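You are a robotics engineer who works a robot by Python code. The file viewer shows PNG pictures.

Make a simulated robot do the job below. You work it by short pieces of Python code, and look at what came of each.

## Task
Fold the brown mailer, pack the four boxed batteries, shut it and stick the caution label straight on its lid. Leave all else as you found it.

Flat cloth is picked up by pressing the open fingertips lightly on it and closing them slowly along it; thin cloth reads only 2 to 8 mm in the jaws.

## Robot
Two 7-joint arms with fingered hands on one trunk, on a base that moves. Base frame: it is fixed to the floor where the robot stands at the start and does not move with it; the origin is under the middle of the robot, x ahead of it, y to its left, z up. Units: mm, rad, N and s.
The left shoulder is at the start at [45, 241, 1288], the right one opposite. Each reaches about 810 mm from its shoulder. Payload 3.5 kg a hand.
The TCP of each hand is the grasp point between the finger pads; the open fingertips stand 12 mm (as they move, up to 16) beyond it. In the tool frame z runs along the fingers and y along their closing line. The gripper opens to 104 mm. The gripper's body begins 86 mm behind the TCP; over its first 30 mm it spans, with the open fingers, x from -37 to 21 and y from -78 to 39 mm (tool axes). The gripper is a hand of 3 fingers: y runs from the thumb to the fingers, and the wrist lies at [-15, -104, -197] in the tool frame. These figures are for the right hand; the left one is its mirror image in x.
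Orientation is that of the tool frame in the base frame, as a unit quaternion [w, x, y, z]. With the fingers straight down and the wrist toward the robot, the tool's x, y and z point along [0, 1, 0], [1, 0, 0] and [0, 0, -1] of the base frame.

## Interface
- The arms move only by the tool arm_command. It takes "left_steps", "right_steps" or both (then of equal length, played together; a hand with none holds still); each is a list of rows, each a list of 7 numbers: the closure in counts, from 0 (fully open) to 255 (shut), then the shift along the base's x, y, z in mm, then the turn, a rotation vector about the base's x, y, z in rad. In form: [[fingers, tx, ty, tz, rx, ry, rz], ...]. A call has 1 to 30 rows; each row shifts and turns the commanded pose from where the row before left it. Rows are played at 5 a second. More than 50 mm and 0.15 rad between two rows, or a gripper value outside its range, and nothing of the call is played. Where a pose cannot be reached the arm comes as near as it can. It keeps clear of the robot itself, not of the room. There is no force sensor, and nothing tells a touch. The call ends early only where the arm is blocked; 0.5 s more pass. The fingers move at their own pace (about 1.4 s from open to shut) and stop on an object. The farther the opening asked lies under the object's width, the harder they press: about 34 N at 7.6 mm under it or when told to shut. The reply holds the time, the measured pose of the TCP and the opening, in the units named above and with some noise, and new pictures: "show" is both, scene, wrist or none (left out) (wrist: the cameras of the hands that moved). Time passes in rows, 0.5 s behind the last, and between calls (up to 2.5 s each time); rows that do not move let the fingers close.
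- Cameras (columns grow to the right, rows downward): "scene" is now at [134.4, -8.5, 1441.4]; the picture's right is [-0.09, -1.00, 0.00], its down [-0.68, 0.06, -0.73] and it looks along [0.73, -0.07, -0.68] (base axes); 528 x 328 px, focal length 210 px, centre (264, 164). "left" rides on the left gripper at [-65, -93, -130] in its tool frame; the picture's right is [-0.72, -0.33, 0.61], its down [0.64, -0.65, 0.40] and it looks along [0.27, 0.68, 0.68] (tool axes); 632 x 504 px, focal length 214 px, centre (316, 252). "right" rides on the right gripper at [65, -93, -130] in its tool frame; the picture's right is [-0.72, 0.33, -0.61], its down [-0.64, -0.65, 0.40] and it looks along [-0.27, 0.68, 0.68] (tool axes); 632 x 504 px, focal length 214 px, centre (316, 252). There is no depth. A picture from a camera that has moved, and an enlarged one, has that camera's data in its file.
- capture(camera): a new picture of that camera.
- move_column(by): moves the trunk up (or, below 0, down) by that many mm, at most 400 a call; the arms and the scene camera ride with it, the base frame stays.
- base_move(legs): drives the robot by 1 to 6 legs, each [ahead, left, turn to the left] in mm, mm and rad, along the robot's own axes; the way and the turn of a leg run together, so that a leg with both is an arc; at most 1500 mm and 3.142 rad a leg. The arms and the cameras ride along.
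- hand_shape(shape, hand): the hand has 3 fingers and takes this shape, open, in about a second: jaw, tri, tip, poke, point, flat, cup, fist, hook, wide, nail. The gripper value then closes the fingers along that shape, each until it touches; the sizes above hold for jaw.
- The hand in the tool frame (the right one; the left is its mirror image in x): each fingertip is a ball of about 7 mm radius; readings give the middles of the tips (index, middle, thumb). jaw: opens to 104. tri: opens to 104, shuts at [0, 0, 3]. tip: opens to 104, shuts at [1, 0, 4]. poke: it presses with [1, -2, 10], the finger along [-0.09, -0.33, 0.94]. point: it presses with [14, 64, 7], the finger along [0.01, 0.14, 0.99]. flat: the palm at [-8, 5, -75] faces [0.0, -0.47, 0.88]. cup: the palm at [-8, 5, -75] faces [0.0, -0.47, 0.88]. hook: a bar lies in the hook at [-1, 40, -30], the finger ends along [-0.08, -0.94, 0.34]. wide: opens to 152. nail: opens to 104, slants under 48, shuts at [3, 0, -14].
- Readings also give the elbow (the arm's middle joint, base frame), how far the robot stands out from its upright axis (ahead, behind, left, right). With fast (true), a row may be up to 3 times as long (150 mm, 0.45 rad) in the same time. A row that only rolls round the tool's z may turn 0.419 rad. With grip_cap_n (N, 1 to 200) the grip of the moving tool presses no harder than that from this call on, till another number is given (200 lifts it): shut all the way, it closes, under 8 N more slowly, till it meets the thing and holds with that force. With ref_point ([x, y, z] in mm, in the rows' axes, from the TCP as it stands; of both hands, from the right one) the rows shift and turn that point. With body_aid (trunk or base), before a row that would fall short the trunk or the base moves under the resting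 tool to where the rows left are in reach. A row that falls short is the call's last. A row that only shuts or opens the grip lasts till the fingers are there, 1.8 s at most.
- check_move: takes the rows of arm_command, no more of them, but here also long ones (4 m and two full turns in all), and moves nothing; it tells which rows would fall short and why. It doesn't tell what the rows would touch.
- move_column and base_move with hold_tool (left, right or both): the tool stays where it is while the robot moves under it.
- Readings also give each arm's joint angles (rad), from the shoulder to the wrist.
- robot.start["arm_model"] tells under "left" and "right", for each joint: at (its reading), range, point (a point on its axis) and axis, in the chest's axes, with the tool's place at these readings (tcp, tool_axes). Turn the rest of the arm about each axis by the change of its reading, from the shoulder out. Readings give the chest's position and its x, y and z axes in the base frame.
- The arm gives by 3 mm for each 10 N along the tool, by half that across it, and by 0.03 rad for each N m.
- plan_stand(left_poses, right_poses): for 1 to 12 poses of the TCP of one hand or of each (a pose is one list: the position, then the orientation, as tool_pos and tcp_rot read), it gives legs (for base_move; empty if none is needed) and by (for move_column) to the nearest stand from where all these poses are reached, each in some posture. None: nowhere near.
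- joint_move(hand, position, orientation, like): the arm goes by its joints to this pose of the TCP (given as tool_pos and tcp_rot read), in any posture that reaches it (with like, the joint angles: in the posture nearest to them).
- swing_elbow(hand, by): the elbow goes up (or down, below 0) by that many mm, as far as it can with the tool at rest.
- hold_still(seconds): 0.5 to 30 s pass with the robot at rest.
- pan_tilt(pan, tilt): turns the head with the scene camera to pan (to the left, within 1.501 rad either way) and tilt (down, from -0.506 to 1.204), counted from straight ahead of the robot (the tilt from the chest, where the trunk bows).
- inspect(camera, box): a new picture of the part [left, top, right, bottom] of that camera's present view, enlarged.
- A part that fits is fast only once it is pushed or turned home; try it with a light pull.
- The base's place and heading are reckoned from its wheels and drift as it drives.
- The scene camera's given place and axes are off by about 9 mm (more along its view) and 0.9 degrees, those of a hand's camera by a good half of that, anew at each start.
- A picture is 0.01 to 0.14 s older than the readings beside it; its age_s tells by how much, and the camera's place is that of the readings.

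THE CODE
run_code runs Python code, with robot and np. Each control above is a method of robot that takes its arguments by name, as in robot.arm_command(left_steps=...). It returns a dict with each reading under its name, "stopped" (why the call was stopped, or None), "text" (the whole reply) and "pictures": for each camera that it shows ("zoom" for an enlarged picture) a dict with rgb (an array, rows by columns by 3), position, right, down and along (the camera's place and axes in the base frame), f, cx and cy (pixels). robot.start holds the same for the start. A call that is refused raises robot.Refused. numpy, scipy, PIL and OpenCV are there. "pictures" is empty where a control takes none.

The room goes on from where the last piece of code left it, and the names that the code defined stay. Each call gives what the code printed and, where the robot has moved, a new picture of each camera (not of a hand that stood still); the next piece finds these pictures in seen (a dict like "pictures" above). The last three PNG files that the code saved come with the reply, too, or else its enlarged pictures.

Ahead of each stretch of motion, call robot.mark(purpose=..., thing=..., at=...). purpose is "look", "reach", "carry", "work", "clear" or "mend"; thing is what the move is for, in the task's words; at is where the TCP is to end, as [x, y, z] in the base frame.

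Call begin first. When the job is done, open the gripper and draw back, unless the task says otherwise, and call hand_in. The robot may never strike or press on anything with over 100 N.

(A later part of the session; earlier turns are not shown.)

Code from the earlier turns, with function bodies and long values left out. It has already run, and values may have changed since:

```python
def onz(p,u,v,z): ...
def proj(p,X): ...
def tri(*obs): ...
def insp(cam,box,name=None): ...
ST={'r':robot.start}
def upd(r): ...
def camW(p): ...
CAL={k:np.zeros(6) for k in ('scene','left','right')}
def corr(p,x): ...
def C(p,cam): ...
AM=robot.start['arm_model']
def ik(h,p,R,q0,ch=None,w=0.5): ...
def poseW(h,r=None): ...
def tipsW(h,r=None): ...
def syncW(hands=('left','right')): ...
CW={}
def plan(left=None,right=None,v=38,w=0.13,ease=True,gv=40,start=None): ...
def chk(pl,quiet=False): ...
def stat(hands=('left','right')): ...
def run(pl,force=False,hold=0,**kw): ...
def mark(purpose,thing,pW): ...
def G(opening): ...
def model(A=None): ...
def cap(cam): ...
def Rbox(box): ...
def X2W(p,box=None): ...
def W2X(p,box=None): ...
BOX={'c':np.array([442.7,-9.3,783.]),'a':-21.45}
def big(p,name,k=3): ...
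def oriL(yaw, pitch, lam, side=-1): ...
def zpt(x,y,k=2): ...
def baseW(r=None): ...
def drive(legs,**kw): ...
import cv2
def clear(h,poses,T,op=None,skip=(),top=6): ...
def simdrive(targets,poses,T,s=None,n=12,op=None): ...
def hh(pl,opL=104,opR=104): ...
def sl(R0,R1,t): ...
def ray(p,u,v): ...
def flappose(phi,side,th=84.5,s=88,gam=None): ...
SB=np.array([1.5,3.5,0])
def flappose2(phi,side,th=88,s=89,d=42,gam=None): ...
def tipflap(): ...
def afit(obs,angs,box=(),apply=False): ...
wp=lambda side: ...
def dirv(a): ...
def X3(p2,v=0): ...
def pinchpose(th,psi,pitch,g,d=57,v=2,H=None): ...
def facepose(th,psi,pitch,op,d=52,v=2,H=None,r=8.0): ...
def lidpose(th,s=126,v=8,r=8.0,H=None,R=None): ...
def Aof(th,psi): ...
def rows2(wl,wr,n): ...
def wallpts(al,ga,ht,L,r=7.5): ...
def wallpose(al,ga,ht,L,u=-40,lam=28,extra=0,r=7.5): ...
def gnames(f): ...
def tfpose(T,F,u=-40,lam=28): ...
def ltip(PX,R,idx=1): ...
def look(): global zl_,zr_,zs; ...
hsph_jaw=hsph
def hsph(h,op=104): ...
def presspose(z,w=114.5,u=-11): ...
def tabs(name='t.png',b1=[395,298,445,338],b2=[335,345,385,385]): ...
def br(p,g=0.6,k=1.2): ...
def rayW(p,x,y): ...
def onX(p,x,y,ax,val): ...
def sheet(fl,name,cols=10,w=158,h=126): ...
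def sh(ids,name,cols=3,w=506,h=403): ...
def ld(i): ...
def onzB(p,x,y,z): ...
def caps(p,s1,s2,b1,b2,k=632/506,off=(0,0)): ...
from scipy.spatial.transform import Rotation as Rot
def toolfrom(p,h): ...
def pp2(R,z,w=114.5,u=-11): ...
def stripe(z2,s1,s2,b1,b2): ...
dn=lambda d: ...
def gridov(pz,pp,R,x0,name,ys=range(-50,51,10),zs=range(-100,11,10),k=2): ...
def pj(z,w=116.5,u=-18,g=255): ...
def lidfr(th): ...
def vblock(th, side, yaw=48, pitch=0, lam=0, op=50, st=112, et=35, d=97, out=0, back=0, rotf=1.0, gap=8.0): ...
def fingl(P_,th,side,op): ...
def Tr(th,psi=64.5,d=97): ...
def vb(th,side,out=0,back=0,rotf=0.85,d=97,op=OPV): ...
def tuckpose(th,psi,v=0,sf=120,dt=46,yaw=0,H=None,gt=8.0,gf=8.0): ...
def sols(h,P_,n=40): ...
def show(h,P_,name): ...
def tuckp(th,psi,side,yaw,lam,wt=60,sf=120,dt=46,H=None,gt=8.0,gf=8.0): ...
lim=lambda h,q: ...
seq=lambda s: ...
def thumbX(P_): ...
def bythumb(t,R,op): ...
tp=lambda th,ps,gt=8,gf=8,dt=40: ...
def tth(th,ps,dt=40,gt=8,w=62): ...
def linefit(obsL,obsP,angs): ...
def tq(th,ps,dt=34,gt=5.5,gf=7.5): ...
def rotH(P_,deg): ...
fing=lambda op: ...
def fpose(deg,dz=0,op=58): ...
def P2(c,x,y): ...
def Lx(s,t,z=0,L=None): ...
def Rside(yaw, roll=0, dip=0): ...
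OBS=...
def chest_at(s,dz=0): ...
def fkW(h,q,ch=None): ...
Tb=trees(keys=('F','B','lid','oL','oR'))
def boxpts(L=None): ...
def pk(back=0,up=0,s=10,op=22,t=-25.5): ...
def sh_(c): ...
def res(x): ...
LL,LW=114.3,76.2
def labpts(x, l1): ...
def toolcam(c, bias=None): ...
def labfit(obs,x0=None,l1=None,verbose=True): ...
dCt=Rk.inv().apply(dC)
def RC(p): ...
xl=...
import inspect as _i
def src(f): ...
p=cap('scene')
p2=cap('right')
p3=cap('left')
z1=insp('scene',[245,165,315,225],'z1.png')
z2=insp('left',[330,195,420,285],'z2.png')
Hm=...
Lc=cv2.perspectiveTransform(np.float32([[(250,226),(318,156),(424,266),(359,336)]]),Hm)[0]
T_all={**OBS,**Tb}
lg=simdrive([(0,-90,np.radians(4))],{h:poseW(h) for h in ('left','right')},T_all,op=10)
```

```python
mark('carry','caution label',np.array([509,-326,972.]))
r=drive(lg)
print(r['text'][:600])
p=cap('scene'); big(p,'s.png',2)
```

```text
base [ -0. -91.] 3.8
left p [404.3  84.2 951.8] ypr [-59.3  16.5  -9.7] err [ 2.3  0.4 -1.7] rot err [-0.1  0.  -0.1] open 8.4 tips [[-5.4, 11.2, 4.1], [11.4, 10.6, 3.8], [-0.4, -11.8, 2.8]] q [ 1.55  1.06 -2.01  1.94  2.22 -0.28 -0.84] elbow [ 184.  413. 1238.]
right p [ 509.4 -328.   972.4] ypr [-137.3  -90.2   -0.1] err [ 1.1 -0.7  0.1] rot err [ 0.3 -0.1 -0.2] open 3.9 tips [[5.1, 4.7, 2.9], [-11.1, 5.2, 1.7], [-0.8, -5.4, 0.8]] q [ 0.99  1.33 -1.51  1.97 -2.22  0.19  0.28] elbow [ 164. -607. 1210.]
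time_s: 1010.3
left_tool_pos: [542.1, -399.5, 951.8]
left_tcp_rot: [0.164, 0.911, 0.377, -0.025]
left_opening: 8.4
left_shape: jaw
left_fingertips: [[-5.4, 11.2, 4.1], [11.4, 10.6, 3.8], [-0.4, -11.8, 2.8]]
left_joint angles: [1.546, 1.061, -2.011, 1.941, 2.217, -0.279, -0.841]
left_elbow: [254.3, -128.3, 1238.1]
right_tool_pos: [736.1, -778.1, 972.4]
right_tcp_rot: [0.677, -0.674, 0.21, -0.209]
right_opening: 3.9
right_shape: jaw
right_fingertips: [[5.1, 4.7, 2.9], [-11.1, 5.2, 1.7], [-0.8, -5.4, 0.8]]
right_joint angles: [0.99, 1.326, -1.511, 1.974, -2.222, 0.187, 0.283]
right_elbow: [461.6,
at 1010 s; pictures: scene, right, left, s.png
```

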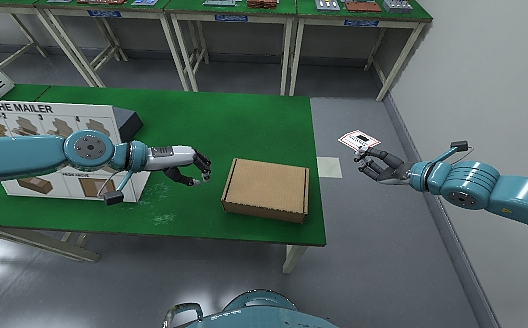

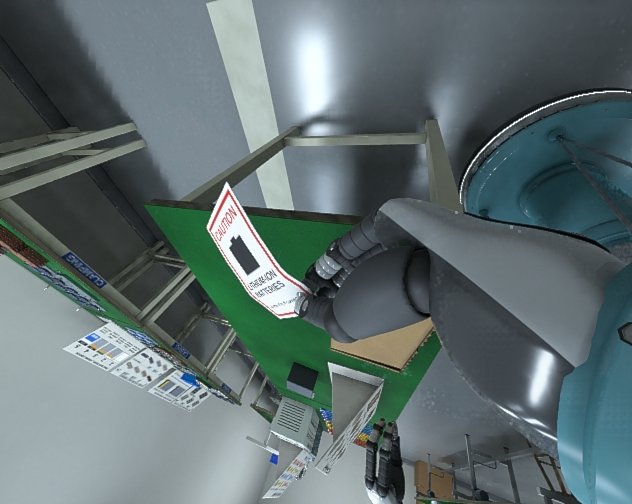

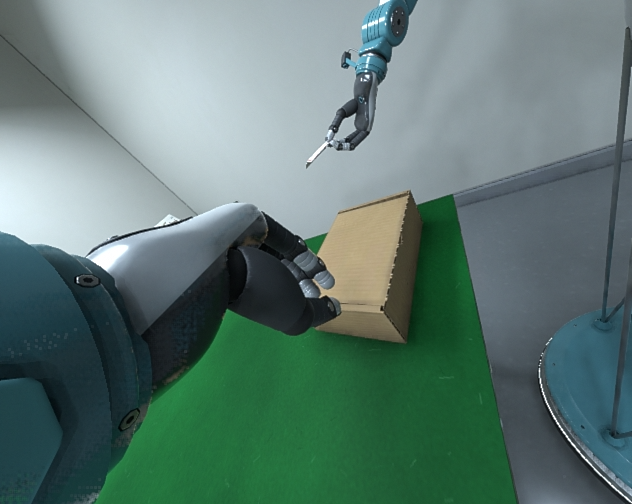

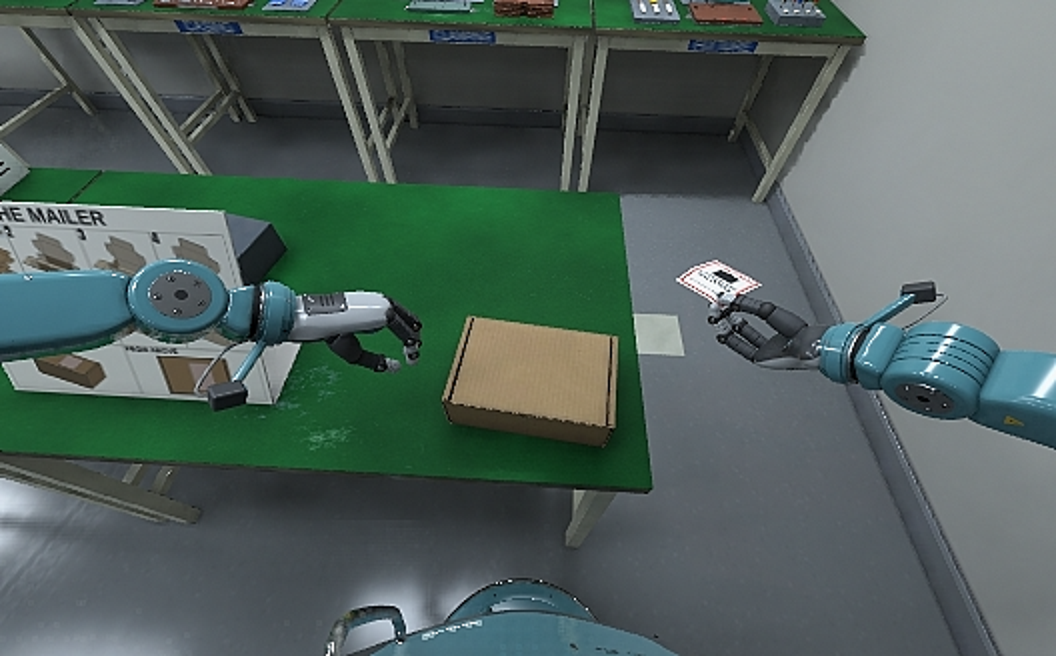

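```python
zs=insp('scene',[212,145,322,228]); big(zs,'zs.png',2)
zl=insp('left',[305,180,445,350]); big(zl,'zl.png',2)
zr=insp('right',[190,170,350,330]); big(zr,'zr.png',2)
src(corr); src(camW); print(CAL,SB,dCt)
```

```text
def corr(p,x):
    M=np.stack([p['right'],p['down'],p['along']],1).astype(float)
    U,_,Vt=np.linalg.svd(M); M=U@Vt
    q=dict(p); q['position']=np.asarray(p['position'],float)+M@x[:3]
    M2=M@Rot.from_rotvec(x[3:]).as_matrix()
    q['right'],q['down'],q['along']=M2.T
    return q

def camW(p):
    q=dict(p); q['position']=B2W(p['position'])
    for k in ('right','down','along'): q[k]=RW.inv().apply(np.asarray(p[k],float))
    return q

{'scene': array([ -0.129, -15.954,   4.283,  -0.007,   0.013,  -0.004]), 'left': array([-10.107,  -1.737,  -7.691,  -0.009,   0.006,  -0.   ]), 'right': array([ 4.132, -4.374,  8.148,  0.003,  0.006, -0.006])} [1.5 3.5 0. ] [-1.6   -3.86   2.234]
at 1010 s; pictures: zs.png, zl.png, zr.png
```

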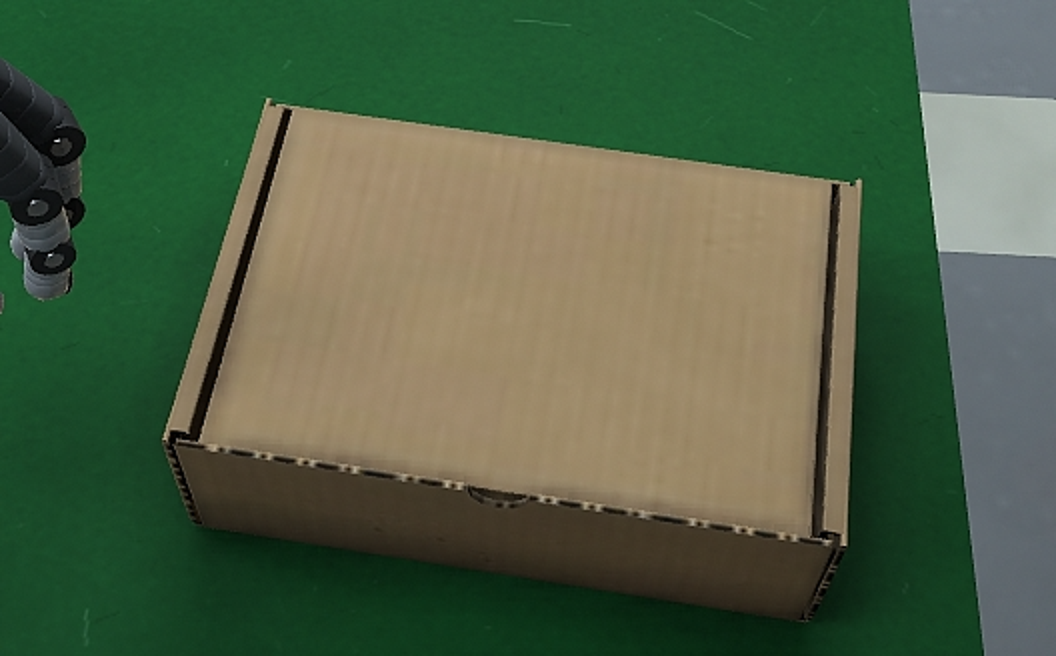

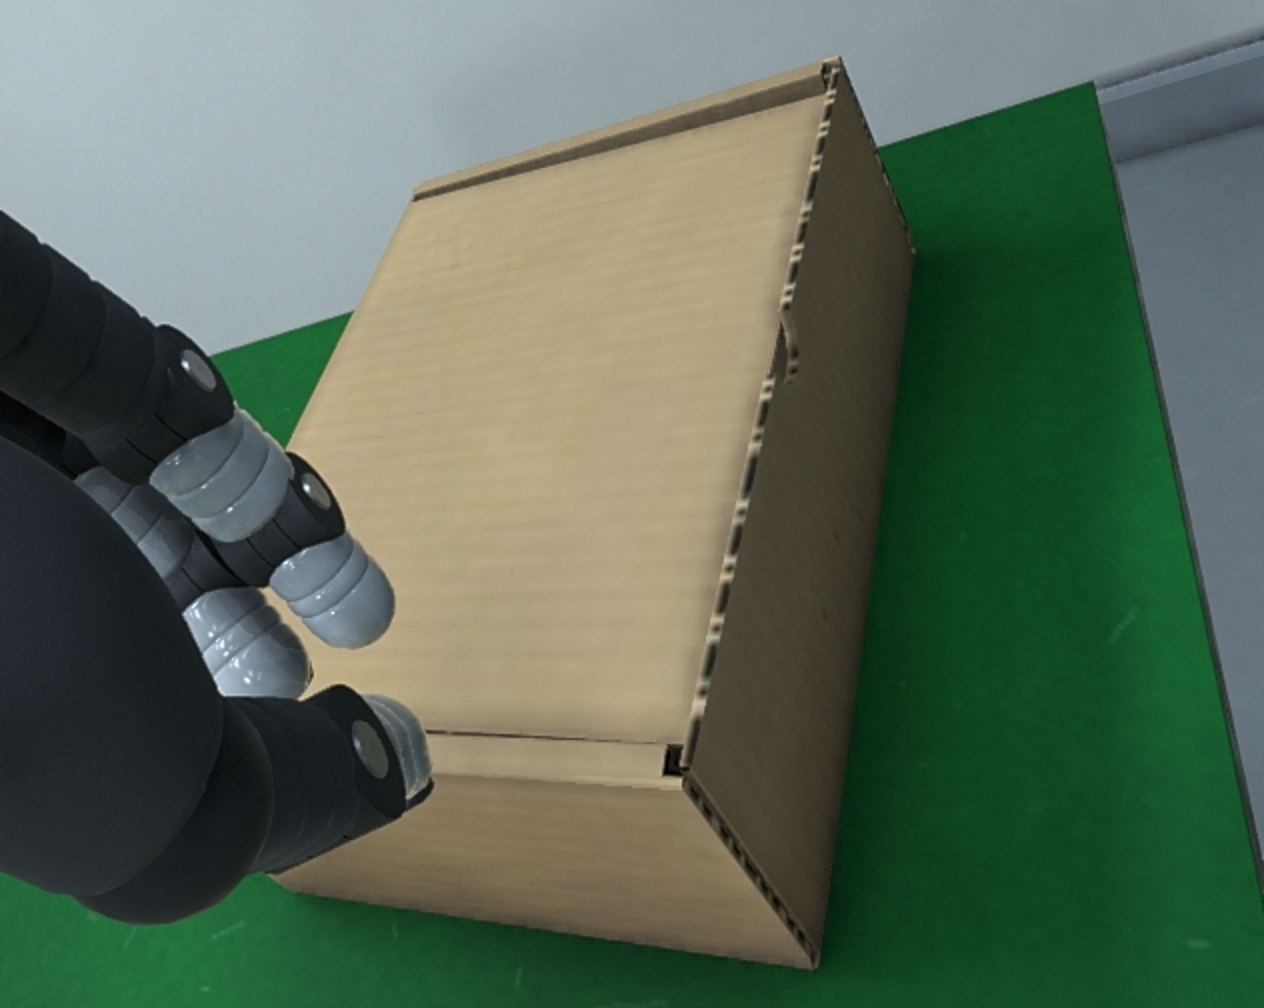

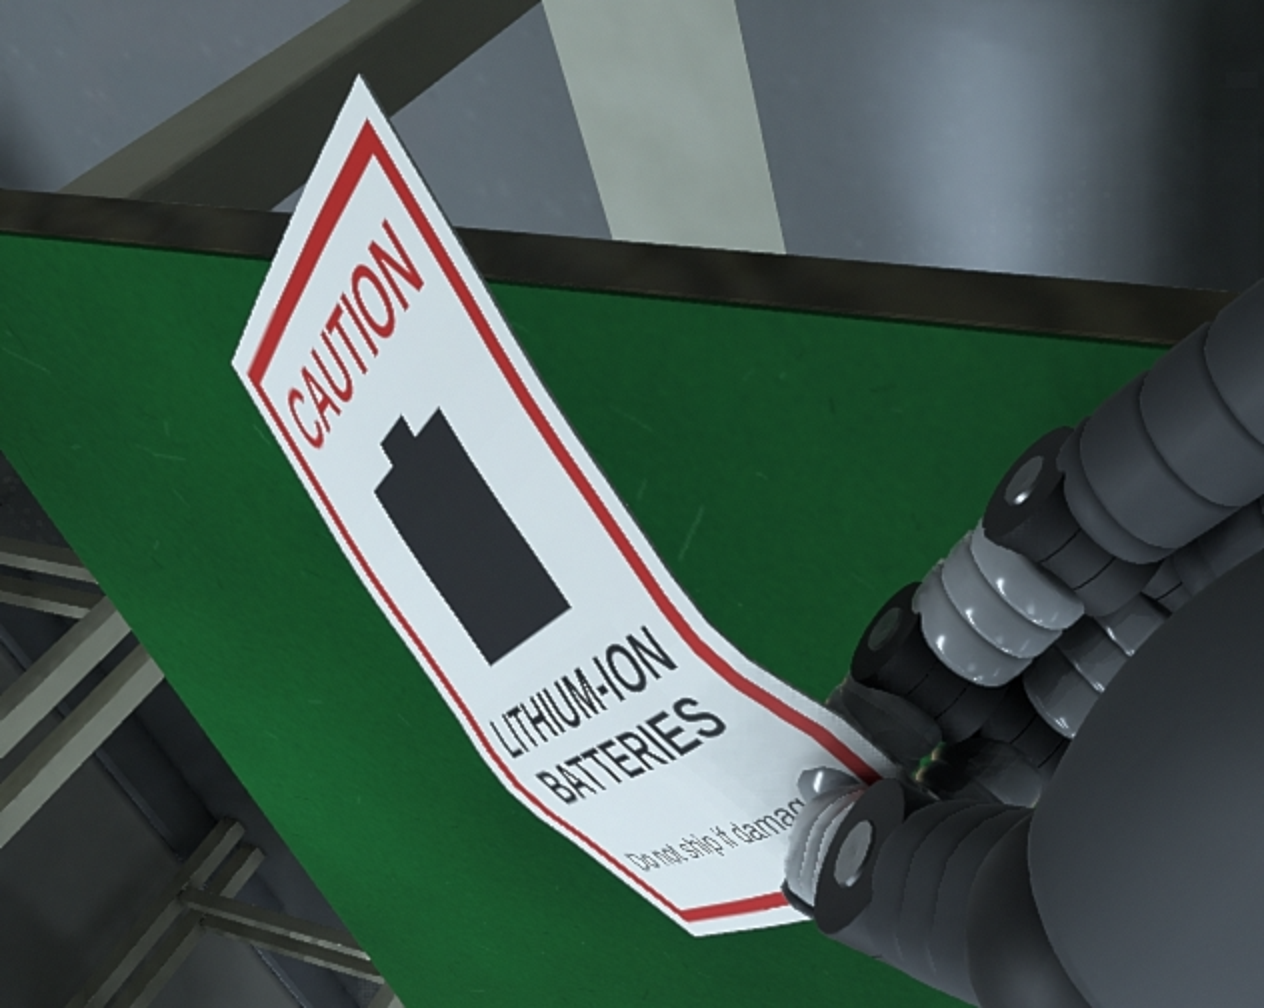

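```python
cs=C(zs,'scene'); cl=C(zl,'left')
Z3=np.zeros(3)
obsS=[((267,99),(78.5,122.3,79)),((861,180),(78.5,-122.3,79)),((163,440),(-78.5,122.3,79)),((847,545),(-78.5,-122.3,79)),((193,524),(-78.5,122,-2)),((808,622),(-78.5,-122,-2))]
obsL=[((684,787),(-78.5,122.3,79)),((840,58),(-78.5,-122.3,79)),((415,187),(78.5,-122.3,79)),((817,968),(-78.5,122,-2)),((915,255),(-78.5,-122,-2)),((298,892),(78.5,122,-2))]
A,B1=afit([(cs,SB,xy,None,P) for xy,P in obsS],[],('u','v','a'))
A,B1z=afit([(cs,SB,xy,None,P) for xy,P in obsS],[],('u','v','a','z'))
A,B2=afit([(cl,Z3,xy,None,P) for xy,P in obsL],[],('u','v','a'))
A,B2z=afit([(cl,Z3,xy,None,P) for xy,P in obsL],[],('u','v','a','z'))
for (xs,P),(xl_,_) in (((obsS[2]),(obsL[0])),((obsS[3]),(obsL[1])),((obsS[1]),(obsL[2])),((obsS[4]),(obsL[3])),((obsS[5]),(obsL[4]))):
    Xw,e=tri((cs,*zpt(*xs)),(cl,*zpt(*xl_))); print(P,Xw.round(1),e,W2X(Xw,B1).round(1))
```

```text
{'u': 459.5, 'v': -82.7, 'a': -5.4} res [ 0.2 -1.2 -0.  -1.1  0.1 -0.2 -0.7 -0.   1.1  1.4 -0.6  1. ]
{'u': 459.6, 'v': -82.7, 'a': -5.4, 'z': 782.8} res [ 0.2 -1.1 -0.1 -1.1  0.1 -0.2 -0.8 -0.   1.1  1.4 -0.6  0.9]
{'u': 462.5, 'v': -78.9, 'a': -5.5} res [-0.6 -0.5 -0.5 -2.8 -2.5 -2.3  1.7  2.   1.2 -1.5 -3.3  0.7]
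{'u': 464.4, 'v': -82.7, 'a': -5.6, 'z': 777.8} res [-0.4 -1.  -0.5  0.5 -0.4 -0.1  1.2  0.4  0.8  0.8 -1.  -0.7]
(-78.5, 122.3, 79) [395.3  50.3 860.8] [0.6, 0.6] [-76.4 126.4  77.8]
(-78.5, -122.3, 79) [ 373.3 -195.2  857.9] [0.2, 0.2] [ -75.3 -120.    74.9]
(78.5, -122.3, 79) [ 528.8 -209.2  858.2] [0.2, 0.2] [  80.9 -119.4   75.2]
(-78.5, 122, -2) [395.3  50.1 784.4] [0.9, 0.9] [-76.4 126.2   1.4]
(-78.5, -122, -2) [ 373.9 -194.4  778.2] [0.5, 0.5] [ -74.7 -119.3   -4.8]
at 1010 s; pictures: none, as the robot has not moved
```

```python
BOX['c']=np.array([461.0,-81.8,783.]); BOX['a']=-5.5
zs2=insp('scene',[325,120,405,170]); big(zs2,'zs.png',2)
zl2=insp('left',[280,100,385,184]); big(zl2,'zl.png',2)
print(xl,LL,LW)
```

```text
[-12.094  -3.03   -9.848  -6.425  -1.555   4.098  16.557  41.408] 114.3 76.2
at 1010 s; pictures: zs.png, zl.png
```

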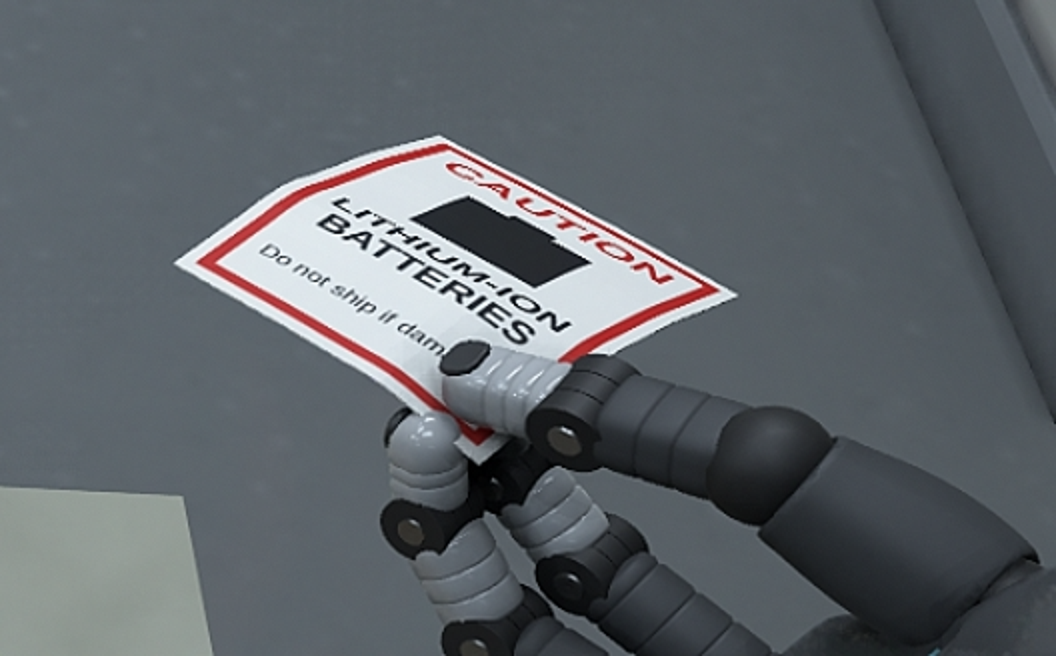

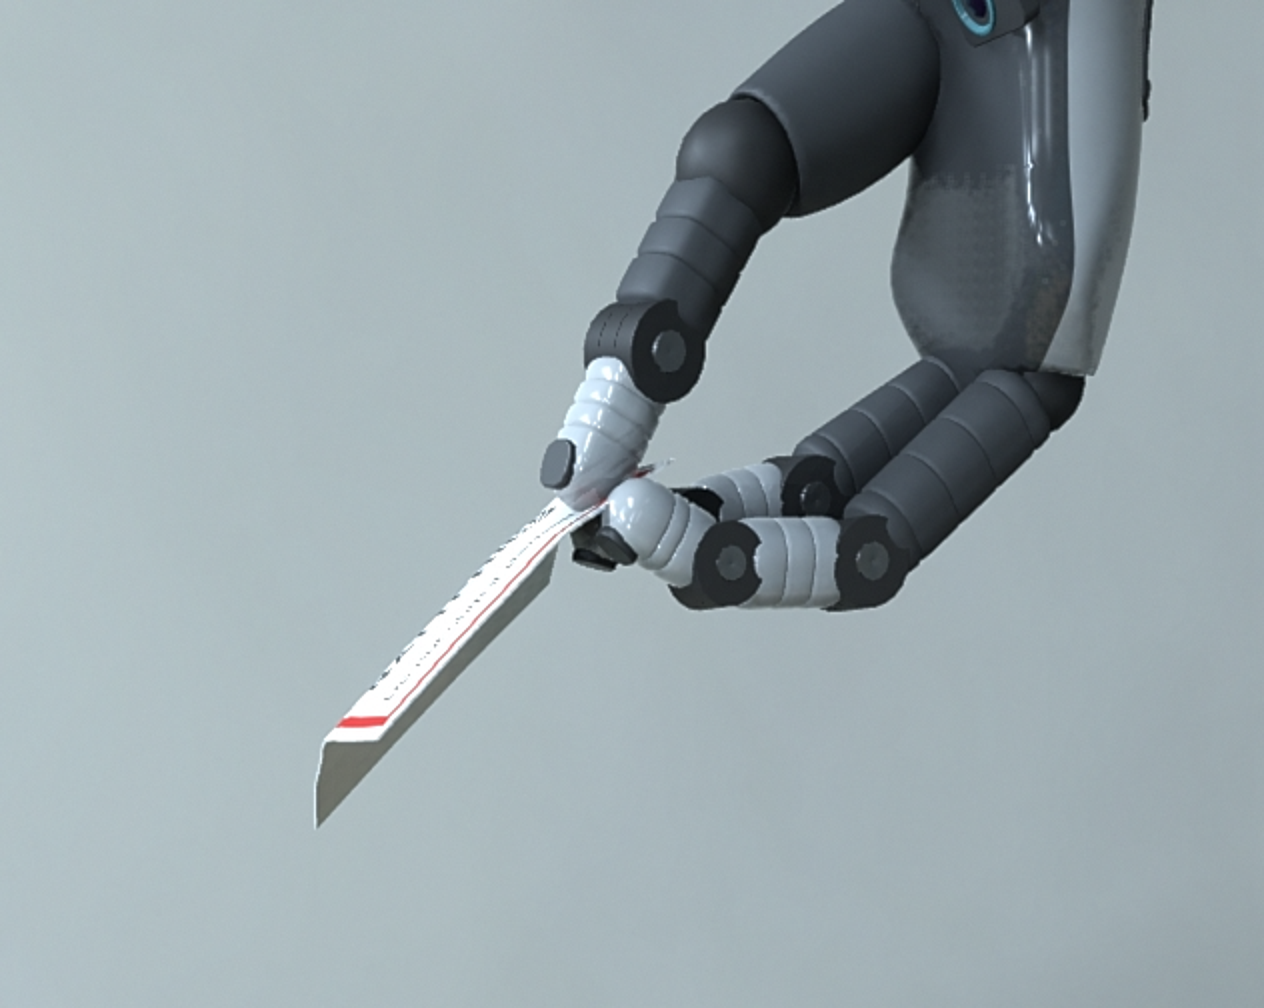

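```python
def SC(p):
    c=C(p,'scene'); c['position']=c['position']-SB; return c
cs2=SC(zs2); cl2=C(zl2,'left'); cr=RC(zr)
pts={'NL':[(cs2,(175,262)),(cl2,(380,740)),(cr,(695,937))],
     'NR':[(cs2,(478,464)),(cl2,(675,460))],
     'FL':[(cs2,(438,134)),(cl2,(317,828)),(cr,(232,363))],
     'FR':[(cs2,(738,294)),(cl2,(550,582)),(cr,(359,73))],
     'HL':[(cs2,(287,183)),(cl2,(325,743)),(cr,(520,803))]}
pW,RWr=poseW('right'); Qt={}
for k,o in pts.items():
    Xw,e=tri(*[(c,*zpt(*xy)) for c,xy in o]); Qt[k]=RWr.inv().apply(Xw-pW); print(k,Xw.round(1),e,'tool',Qt[k].round(1))
for a,b in (('NL','NR'),('FL','FR'),('NL','HL'),('HL','FL'),('NR','FR')): print(a,b,np.linalg.norm(Qt[a]-Qt[b]).round(1))
# fingertip check
for nm,c in (('s',cs2),('l',cl2),('r',cr)):
    print(nm,((proj(c,tipsW('right'))+.5)*2-.5).round(0).tolist())
```

```text
NL [ 551.6 -272.6  967.1] [3.0, 2.8, 3.0] tool [-12.1   5.6  68.7]
NR [ 501.2 -328.9  969.8] [0.8, 0.8] tool [-4.8  2.6 -6.6]
FL [ 624.8 -353.8  937.8] [2.8, 1.8, 2.4] tool [97.3 34.6 67.3]
FR [ 569.8 -406.   947.2] [3.0, 2.1, 2.8] tool [98.3 24.9 -8.6]
HL [ 576.6 -299.1  966.4] [4.6, 3.8, 4.0] tool [24.3  6.2 69.1]
NL NR 75.7
FL FR 76.5
NL HL 36.4
HL FL 78.3
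NR FR 105.6
s [[464.0, 414.0], [420.0, 458.0], [475.0, 404.0]]
l [[626.0, 505.0], [665.0, 499.0], [619.0, 446.0]]
r [[833.0, 755.0], [935.0, 826.0], [849.0, 846.0]]
at 1010 s; pictures: none, as the robot has not moved
```

```python
def shiftcam(c,Xs,xys):
    # move the camera sideways so that the points Xs land on the pixels xys (2x pictures)
    d=[]
    for X,xy in zip(Xs,xys):
        o,dr=ray(c,*zpt(*xy)); v=X-o; d.append(v-dr*(v@dr))
    q=dict(c); q['position']=c['position']+np.mean(d,0); print('shift',np.mean(d,0).round(1)); return q
tp=tipsW('right')
cs3=shiftcam(cs2,[tp[1],tp[2]],[(422,441),(472,388)])
cl3=shiftcam(cl2,[tp[1],tp[2]],[(640,511),(598,470)])
mp={id(cs2):cs3,id(cl2):cl3,id(cr):cr}
for k,o in pts.items():
    Xw,e=tri(*[(mp[id(c)],*zpt(*xy)) for c,xy in o]); Qt[k]=RWr.inv().apply(Xw-pW); print(k,Xw.round(1),e,'tool',Qt[k].round(1))
for a,b in (('NL','NR'),('FL','FR'),('NL','HL'),('HL','FL'),('NR','FR')): print(a,b,np.linalg.norm(Qt[a]-Qt[b]).round(1))
e=Qt['FL']-Qt['FR']; print('far edge roll',np.degrees(np.arctan2(e[1],e[2])),'yaw',np.degrees(np.arctan2(-e[0],e[2])))
e=Qt['FL']-Qt['HL']; print('main slope',np.degrees(np.arctan2(e[1],e[0])),'yaw',np.degrees(np.arctan2(e[2],e[0])))
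e=Qt['HL']-Qt['NL']; print('tab slope',np.degrees(np.arctan2(e[1],e[0])),'yaw',np.degrees(np.arctan2(e[2],e[0])))
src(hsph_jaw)
```

```text
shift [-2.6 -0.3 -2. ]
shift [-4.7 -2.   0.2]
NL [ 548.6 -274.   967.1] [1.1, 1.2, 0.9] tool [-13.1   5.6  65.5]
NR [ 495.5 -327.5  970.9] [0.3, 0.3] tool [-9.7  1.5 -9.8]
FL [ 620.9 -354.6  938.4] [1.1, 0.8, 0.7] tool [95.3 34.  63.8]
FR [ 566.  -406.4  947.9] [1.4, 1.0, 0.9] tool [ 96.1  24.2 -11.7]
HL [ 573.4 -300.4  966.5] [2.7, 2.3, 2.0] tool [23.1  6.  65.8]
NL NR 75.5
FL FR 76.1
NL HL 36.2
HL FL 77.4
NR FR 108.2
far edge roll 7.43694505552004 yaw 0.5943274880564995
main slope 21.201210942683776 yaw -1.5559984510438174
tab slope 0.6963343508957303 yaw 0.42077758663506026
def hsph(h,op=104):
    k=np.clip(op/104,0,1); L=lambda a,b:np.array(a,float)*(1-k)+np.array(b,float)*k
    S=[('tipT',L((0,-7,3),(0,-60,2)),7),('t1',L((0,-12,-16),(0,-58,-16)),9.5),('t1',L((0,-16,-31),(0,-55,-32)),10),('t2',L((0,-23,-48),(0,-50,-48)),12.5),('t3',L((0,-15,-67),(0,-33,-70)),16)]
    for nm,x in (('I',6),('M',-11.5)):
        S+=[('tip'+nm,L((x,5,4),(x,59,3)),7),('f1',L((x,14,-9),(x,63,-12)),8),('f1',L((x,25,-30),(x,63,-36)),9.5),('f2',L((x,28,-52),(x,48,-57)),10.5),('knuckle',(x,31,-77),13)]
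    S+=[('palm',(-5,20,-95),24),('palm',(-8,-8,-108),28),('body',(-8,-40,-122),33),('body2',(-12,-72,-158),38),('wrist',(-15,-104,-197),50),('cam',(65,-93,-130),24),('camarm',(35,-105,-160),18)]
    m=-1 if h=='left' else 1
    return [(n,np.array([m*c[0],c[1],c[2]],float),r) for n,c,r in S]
at 1010 s; pictures: none, as the robot has not moved
```

```python
def ontoolx(c,xy,xv):
    o,d=ray(c,*zpt(*xy)); o2=RWr.inv().apply(o-pW); d2=RWr.inv().apply(d); return o2+d2*(xv-o2[0])/d2[0]
for nm,xy,xv in (('tipM',(640,511),-11),('DIP cap',(730,562),-18),('PIP cap',(868,560),-19),('PIP low',(872,608),-12),('DIP low',(715,608),-12),('MCP',(1058,402),-12),('back',(1098,374),-15)):
    print(nm,ontoolx(cl3,xy,xv).round(1))
for nm,a,b in (('DIPm',(408,532),(730,562)),('PIPm',(478,648),(868,560)),('PIPi',(566,585),(812,494))):
    Xw,e=tri((cs3,*zpt(*a)),(cl3,*zpt(*b))); print(nm,RWr.inv().apply(Xw-pW).round(1),e)
mid=(Qt['FL']+Qt['FR'])/2; hin=np.array([23.5,1.5,27])
def farpts(R):
    # droop follows cos(slope)
    e=(Qt['FL']-Qt['FR']); e/=np.linalg.norm(e); m0=mid-hin
    d=0
    for _ in range(20):
        m=Rot.from_rotvec(e*np.radians(d)).apply(m0); sl_=np.arcsin(-R.apply(m)[2]/np.linalg.norm(m))
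        d=21*(np.cos(sl_)/np.cos(np.radians(21))-1)
    rr=Rot.from_rotvec(e*np.radians(d))
    return [R.apply(hin+rr.apply(Qt[k]-hin)) for k in ('FR','FL')],np.degrees(sl_)
for dip in (-7.4,-4,0,4):
    for roll in (10,15,20,25,30):
        R=Rside(BOX['a'],roll,dip); (fr,fl),s_=farpts(R); e=Rbox(BOX).inv().apply(fl-fr)
        tgt=X2W(np.array([57,-20,76.])); p=tgt-(fr+fl)/2; p[2]=tgt[2]-fr[2]
        print(dip,roll,'slope',round(s_),'edge',e.round(1),'tcpX',W2X(p).round(0),clear('right',[(p,R,255)],Tb,op=2,top=2))
```

```text
tipM [-11.    4.2   1.4]
DIP cap [-18.   20.3  -6.5]
PIP cap [-19.  36. -30.]
PIP low [-12.   45.6 -29.4]
DIP low [-12.   26.6  -2. ]
MCP [-12.   37.2 -80.5]
back [-15.   37.1 -88.4]
DIPm [-17.6  20.7  -7.2] [0.6, 0.6]
PIPm [-16.3  37.  -31.5] [0.4, 0.4]
PIPi [  0.9  24.8 -35. ] [0.7, 0.7]
-7.4 10 slope 29 edge [-0.8 76.1  0.1] tcpX [-34. -50. 116.] [(-4.8, 0, ('f2', 'lid')), (-4.4, 0, ('knuckle', 'oR'))]
-7.4 15 slope 34 edge [-0.8 76.1  0.2] tcpX [-31. -50. 123.] [(-3.4, 0, ('knuckle', 'oR')), (1.9, 0, ('f2', 'lid'))]
-7.4 20 slope 38 edge [-0.8 76.1  0.2] tcpX [-27. -50. 129.] [(1.2, 0, ('knuckle', 'oR')), (7.9, 0, ('knuckle', 'lid'))]
-7.4 25 slope 42 edge [-0.7 76.1  0.3] tcpX [-23. -50. 136.] [(7.3, 0, ('knuckle', 'oR')), (13.0, 0, ('knuckle', 'lid'))]
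-7.4 30 slope 46 edge [-0.7 76.1  0.3] tcpX [-18. -50. 141.] [(13.7, 0, ('knuckle', 'oR')), (18.8, 0, ('knuckle', 'lid'))]
-4 10 slope 30 edge [-1.6 76.  -4.4] tcpX [-33. -48. 116.] [(-3.5, 0, ('knuckle', 'oR')), (-2.8, 0, ('f2', 'lid'))]
-4 15 slope 34 edge [-1.9 76.  -4.2] tcpX [-30. -48. 122.] [(-0.6, 0, ('knuckle', 'oR')), (4.1, 0, ('f2', 'lid'))]
-4 20 slope 38 edge [-2.3 76.  -4. ] tcpX [-26. -48. 129.] [(4.7, 0, ('knuckle', 'oR')), (10.9, 0, ('f2', 'lid'))]
-4 25 slope 42 edge [-2.6 76.  -3.8] tcpX [-22. -48. 135.] [(10.9, 0, ('knuckle', 'oR')), (16.4, 0, ('knuckle', 'lid'))]
-4 30 slope 46 edge [-3.  76.  -3.6] tcpX [-18. -48. 141.] [(17.2, 0, ('knuckle', 'oR')), (22.3, 0, ('knuckle', 'lid'))]
0 10 slope 30 edge [-2.5 75.5 -9.6] tcpX [-33. -46. 115.] [(-1.7, 0, ('knuckle', 'oR')), (-0.1, 0, ('f2', 'lid'))]
0 15 slope 34 edge [-3.3 75.5 -9.3] tcpX [-30. -46. 122.] [(3.0, 0, ('knuckle', 'oR')), (6.8, 0, ('f2', 'lid'))]
0 20 slope 38 edge [-4.1 75.5 -9. ] tcpX [-26. -47. 128.] [(8.8, 0, ('knuckle', 'oR')), (13.6, 0, ('f2', 'lid'))]
0 25 slope 42 edge [-4.9 75.5 -8.6] tcpX [-21. -47. 134.] [(15.0, 0, ('knuckle', 'oR')), (20.2, 0, ('f2', 'lid'))]
0 30 slope 46 edge [-5.6 75.5 -8.1] tcpX [-17. -47. 140.] [(21.2, 0, ('knuckle', 'oR')), (26.2, 0, ('knuckle', 'lid'))]
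4 10 slope 29 edge [ -3.4  74.6 -14.7] tcpX [-33. -44. 114.] [(1.1, 0, ('knuckle', 'oR')), (2.7, 0, ('f2', 'lid'))]
4 15 slope 34 edge [ -4.7  74.6 -14.4] tcpX [-29. -45. 121.] [(6.6, 0, ('knuckle', 'oR')), (9.6, 0, ('f2', 'lid'))]
4 20 slope 38 edge [ -5.9  74.6 -13.9] tcpX [-25. -45. 128.] [(12.8, 0, ('knuckle', 'oR')), (16.3, 0, ('f2', 'lid'))]
4 25 slope 42 edge [ -7.1  74.6 -13.3] tcpX [-21. -45. 134.] [(19.0, 0, ('knuckle', 'oR')), (22.9, 0, ('f2', 'lid'))]
4 30 slope 46 edge [ -8.2  74.6 -12.7] tcpX [-16. -45. 140.] [(25.2, 0, ('knuckle', 'oR')), (29.3, 0, ('f2', 'lid'))]
at 1010 s; pictures: none, as the robot has not moved
```

```python
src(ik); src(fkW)
syncW(); CW['left']=(CW['left'][0],CW['left'][1],CW['left'][2]); print(CW['left'][2],CW['right'][2])
qR=np.array(ST['r']['right_joint angles']); qL=np.array(ST['r']['left_joint angles'])
print([j['range'] for j in robot.start['arm_model']['right']['joints']] if 'joints' in robot.start['arm_model']['right'] else robot.start['arm_model']['right'].keys())
for roll,pX in ((25,(-23,-50,136)),(45,(-27,-50,129)),(55,(-27,-50,124)),(65,(-25,-50,120))):
    R=Rside(BOX['a'],roll,-7.4); p=X2W(np.array(pX,float))
    pl=plan(right=[(X2W(np.array([-23,-50,150.])),Rside(BOX['a'],25,-7.4),255),(p,R,255)])
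    print(roll,clear('right',[(p,R,255)],Tb,op=2,top=3)); chk(pl)
```

```text
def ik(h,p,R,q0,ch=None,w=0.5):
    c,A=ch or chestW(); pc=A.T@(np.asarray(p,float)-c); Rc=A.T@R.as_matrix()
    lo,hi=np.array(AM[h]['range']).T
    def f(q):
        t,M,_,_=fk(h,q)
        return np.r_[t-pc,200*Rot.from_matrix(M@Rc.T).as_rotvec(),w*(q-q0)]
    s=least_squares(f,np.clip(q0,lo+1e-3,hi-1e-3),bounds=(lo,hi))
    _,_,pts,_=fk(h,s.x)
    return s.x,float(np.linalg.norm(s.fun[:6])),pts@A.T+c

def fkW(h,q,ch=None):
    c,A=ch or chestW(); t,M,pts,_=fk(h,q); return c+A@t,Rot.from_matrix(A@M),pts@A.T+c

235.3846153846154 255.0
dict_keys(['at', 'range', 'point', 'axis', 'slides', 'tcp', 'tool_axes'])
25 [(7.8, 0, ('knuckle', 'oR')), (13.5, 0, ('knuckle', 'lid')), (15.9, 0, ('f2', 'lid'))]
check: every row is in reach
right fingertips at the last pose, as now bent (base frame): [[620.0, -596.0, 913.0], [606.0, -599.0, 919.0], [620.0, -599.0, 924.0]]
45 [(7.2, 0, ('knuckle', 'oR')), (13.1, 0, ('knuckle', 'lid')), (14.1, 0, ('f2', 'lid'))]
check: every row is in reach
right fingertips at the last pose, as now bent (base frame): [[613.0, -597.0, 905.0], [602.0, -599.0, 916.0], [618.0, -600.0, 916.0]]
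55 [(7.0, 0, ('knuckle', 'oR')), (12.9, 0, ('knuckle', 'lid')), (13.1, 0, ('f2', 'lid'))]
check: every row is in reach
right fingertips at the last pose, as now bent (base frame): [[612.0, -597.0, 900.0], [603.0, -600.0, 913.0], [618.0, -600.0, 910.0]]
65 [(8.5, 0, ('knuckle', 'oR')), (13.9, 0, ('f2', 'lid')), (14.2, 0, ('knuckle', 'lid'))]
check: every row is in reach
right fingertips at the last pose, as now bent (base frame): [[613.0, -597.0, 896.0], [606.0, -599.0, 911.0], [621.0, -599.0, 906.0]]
at 1010 s; pictures: scene
```

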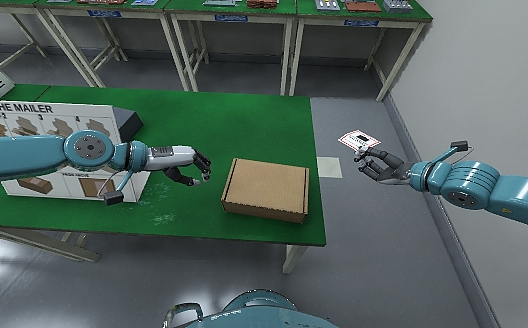

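```python
XW=lambda *a:X2W(np.array(a,float))
RL_=oriL(-90,2,0,1)
Rh=Rside(BOX['a']-0.6,25,-7.4)
(fr,fl),s_=farpts(Rh); tgt=XW(57,-20,76+9); pH=tgt-(fr+fl)/2; print(W2X(pH).round(1),Rbox(BOX).inv().apply(fl-fr).round(1))
gP=G(36)
pl=plan(left=[(XW(42,45,140),RL_,gP)],right=[(pH,Rh,255)],v=30,w=0.09)
print(len(pl['left'])); chk(pl)
print(clear('left',pl['left'],Tb,top=2),clear('right',pl['right'],Tb,op=2,top=2),hh(pl,36,2))
# label corners along the way
for p,R,g in pl['right']:
    (a,b),s=farpts(R); print(W2X(p+a).round(0),W2X(p+b).round(0))
for pos in ((42,-20,87),(0,-20,87),(-42,-20,87)):
    pl2=plan(left=[(XW(42,45,140),RL_,gP),(XW(*pos),RL_,gP)]); chk(pl2)
    q,e,P=ik('left',XW(*pos),RL_,qL); print(q.round(2),e)
print(np.round(AM['left']['range'],2).tolist())
```

```text
[-23.2 -48.8 144.5] [ 0.1 76.1  0.3]
11
check: every row is in reach
left fingertips at the last pose, as now bent (base frame): [[664.0, -510.0, 920.0], [681.0, -508.0, 920.0], [667.0, -486.0, 920.0]]
right fingertips at the last pose, as now bent (base frame): [[619.0, -595.0, 921.0], [605.0, -598.0, 928.0], [619.0, -598.0, 933.0]]
[(54.0, 10, ('tipT', 'lid')), (54.7, 10, ('tipI', 'lid'))] [(15.3, 10, ('knuckle', 'oR')), (20.1, 10, ('knuckle', 'lid'))] (64.5, 10, 'f1', 'tipT')
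[ 133. -301.  161.] [ 180. -242.  151.]
[ 127. -276.  152.] [ 170. -215.  143.]
[ 121. -252.  144.] [ 159. -187.  135.]
[ 114. -227.  136.] [ 148. -159.  127.]
[ 107. -201.  127.] [ 136. -131.  119.]
[  99. -175.  119.] [ 123. -103.  112.]
[  91. -150.  111.] [109. -76. 106.]
[  82. -124.  104.] [ 95. -49.  99.]
[ 72. -97.  96.] [ 80. -22.  93.]
[ 62. -71.  89.] [65.  5. 88.]
[ 57. -58.  85.] [57. 18. 85.]
check: every row is in reach
left fingertips at the last pose, as now bent (base frame): [[673.0, -574.0, 867.0], [690.0, -572.0, 867.0], [676.0, -551.0, 868.0]]
[ 1.36  0.05 -1.86  0.82  2.29 -0.84 -1.33] 0.009086549183900621
check: every row is in reach
left fingertips at the last pose, as now bent (base frame): [[631.0, -580.0, 867.0], [648.0, -578.0, 867.0], [634.0, -556.0, 867.0]]
[ 1.41  0.18 -1.94  1.16  2.2  -0.68 -1.15] 0.004540309108121718
check: every row is in reach
left fingertips at the last pose, as now bent (base frame): [[589.0, -585.0, 867.0], [606.0, -583.0, 867.0], [592.0, -562.0, 867.0]]
[ 1.47  0.25 -2.02  1.41  2.11 -0.53 -0.99] 0.0023926709571062297
[[-1.15, 2.97], [-0.4, 2.57], [-2.57, 2.57], [0.03, 2.51], [-2.86, 2.86], [-2.01, 2.01], [-3.0, 3.0]]
at 1010 s; pictures: scene
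```

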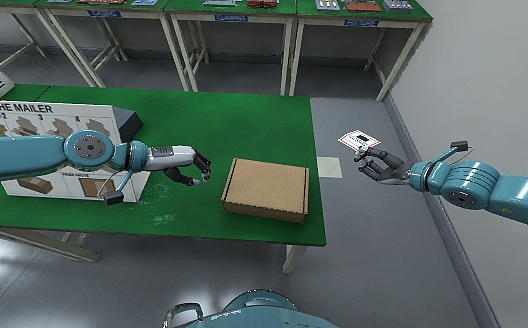

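```python
def setg(seq,g0,g1,n,first=0):
    return [(p,R,g0+(g1-g0)*np.clip((i-first+1)/n,0,1)) for i,(p,R,g) in enumerate(seq)]
pH=pH+np.array([0,0,3.])
pl=plan(left=[(XW(42,45,140),RL_,gP)],right=[(pH,Rh,255)],v=30,w=0.09)
pl['left']=setg(pl['left'],CW['left'][2],gP,4,2)
mark('carry','caution label',pH)
r=run(pl,hold=1)
zs=insp('scene',[212,125,332,228]); big(zs,'zs.png',2)
pl_=cap('left'); big(pl_,'l.png',2)
pr_=cap('right'); big(pr_,'r.png',2)
```

```text
left p [506.9 -40.1 923. ] ypr [-95.7   1.8   0.1] err [-0.3  0.9  0. ] rot err [ 0.1 -0.1 -0.2] open 35.7 tips [[-6.8, 25.4, 3.7], [11.1, 24.7, 4.0], [1.1, -26.8, 3.5]] q [ 1.47  0.28 -1.81  1.07  2.23 -0.91 -1.26] elbow [ 322.  231. 1211.]
right p [ 433.2 -127.7  929.1] ypr [-96.  -97.4 -24.9] err [-0.1  0.4 -1.4] rot err [ 0.  -0.1  0.1] open 1.6 tips [[7.0, 4.6, 3.7], [-10.5, 4.7, 2.8], [0.6, -6.1, 1.8]] q [ 0.94  0.82 -1.45  1.58 -0.78  0.73 -1.16] elbow [ 253. -517. 1125.]
at 1014 s; pictures: scene, right, left, zs.png, l.png, r.png
```

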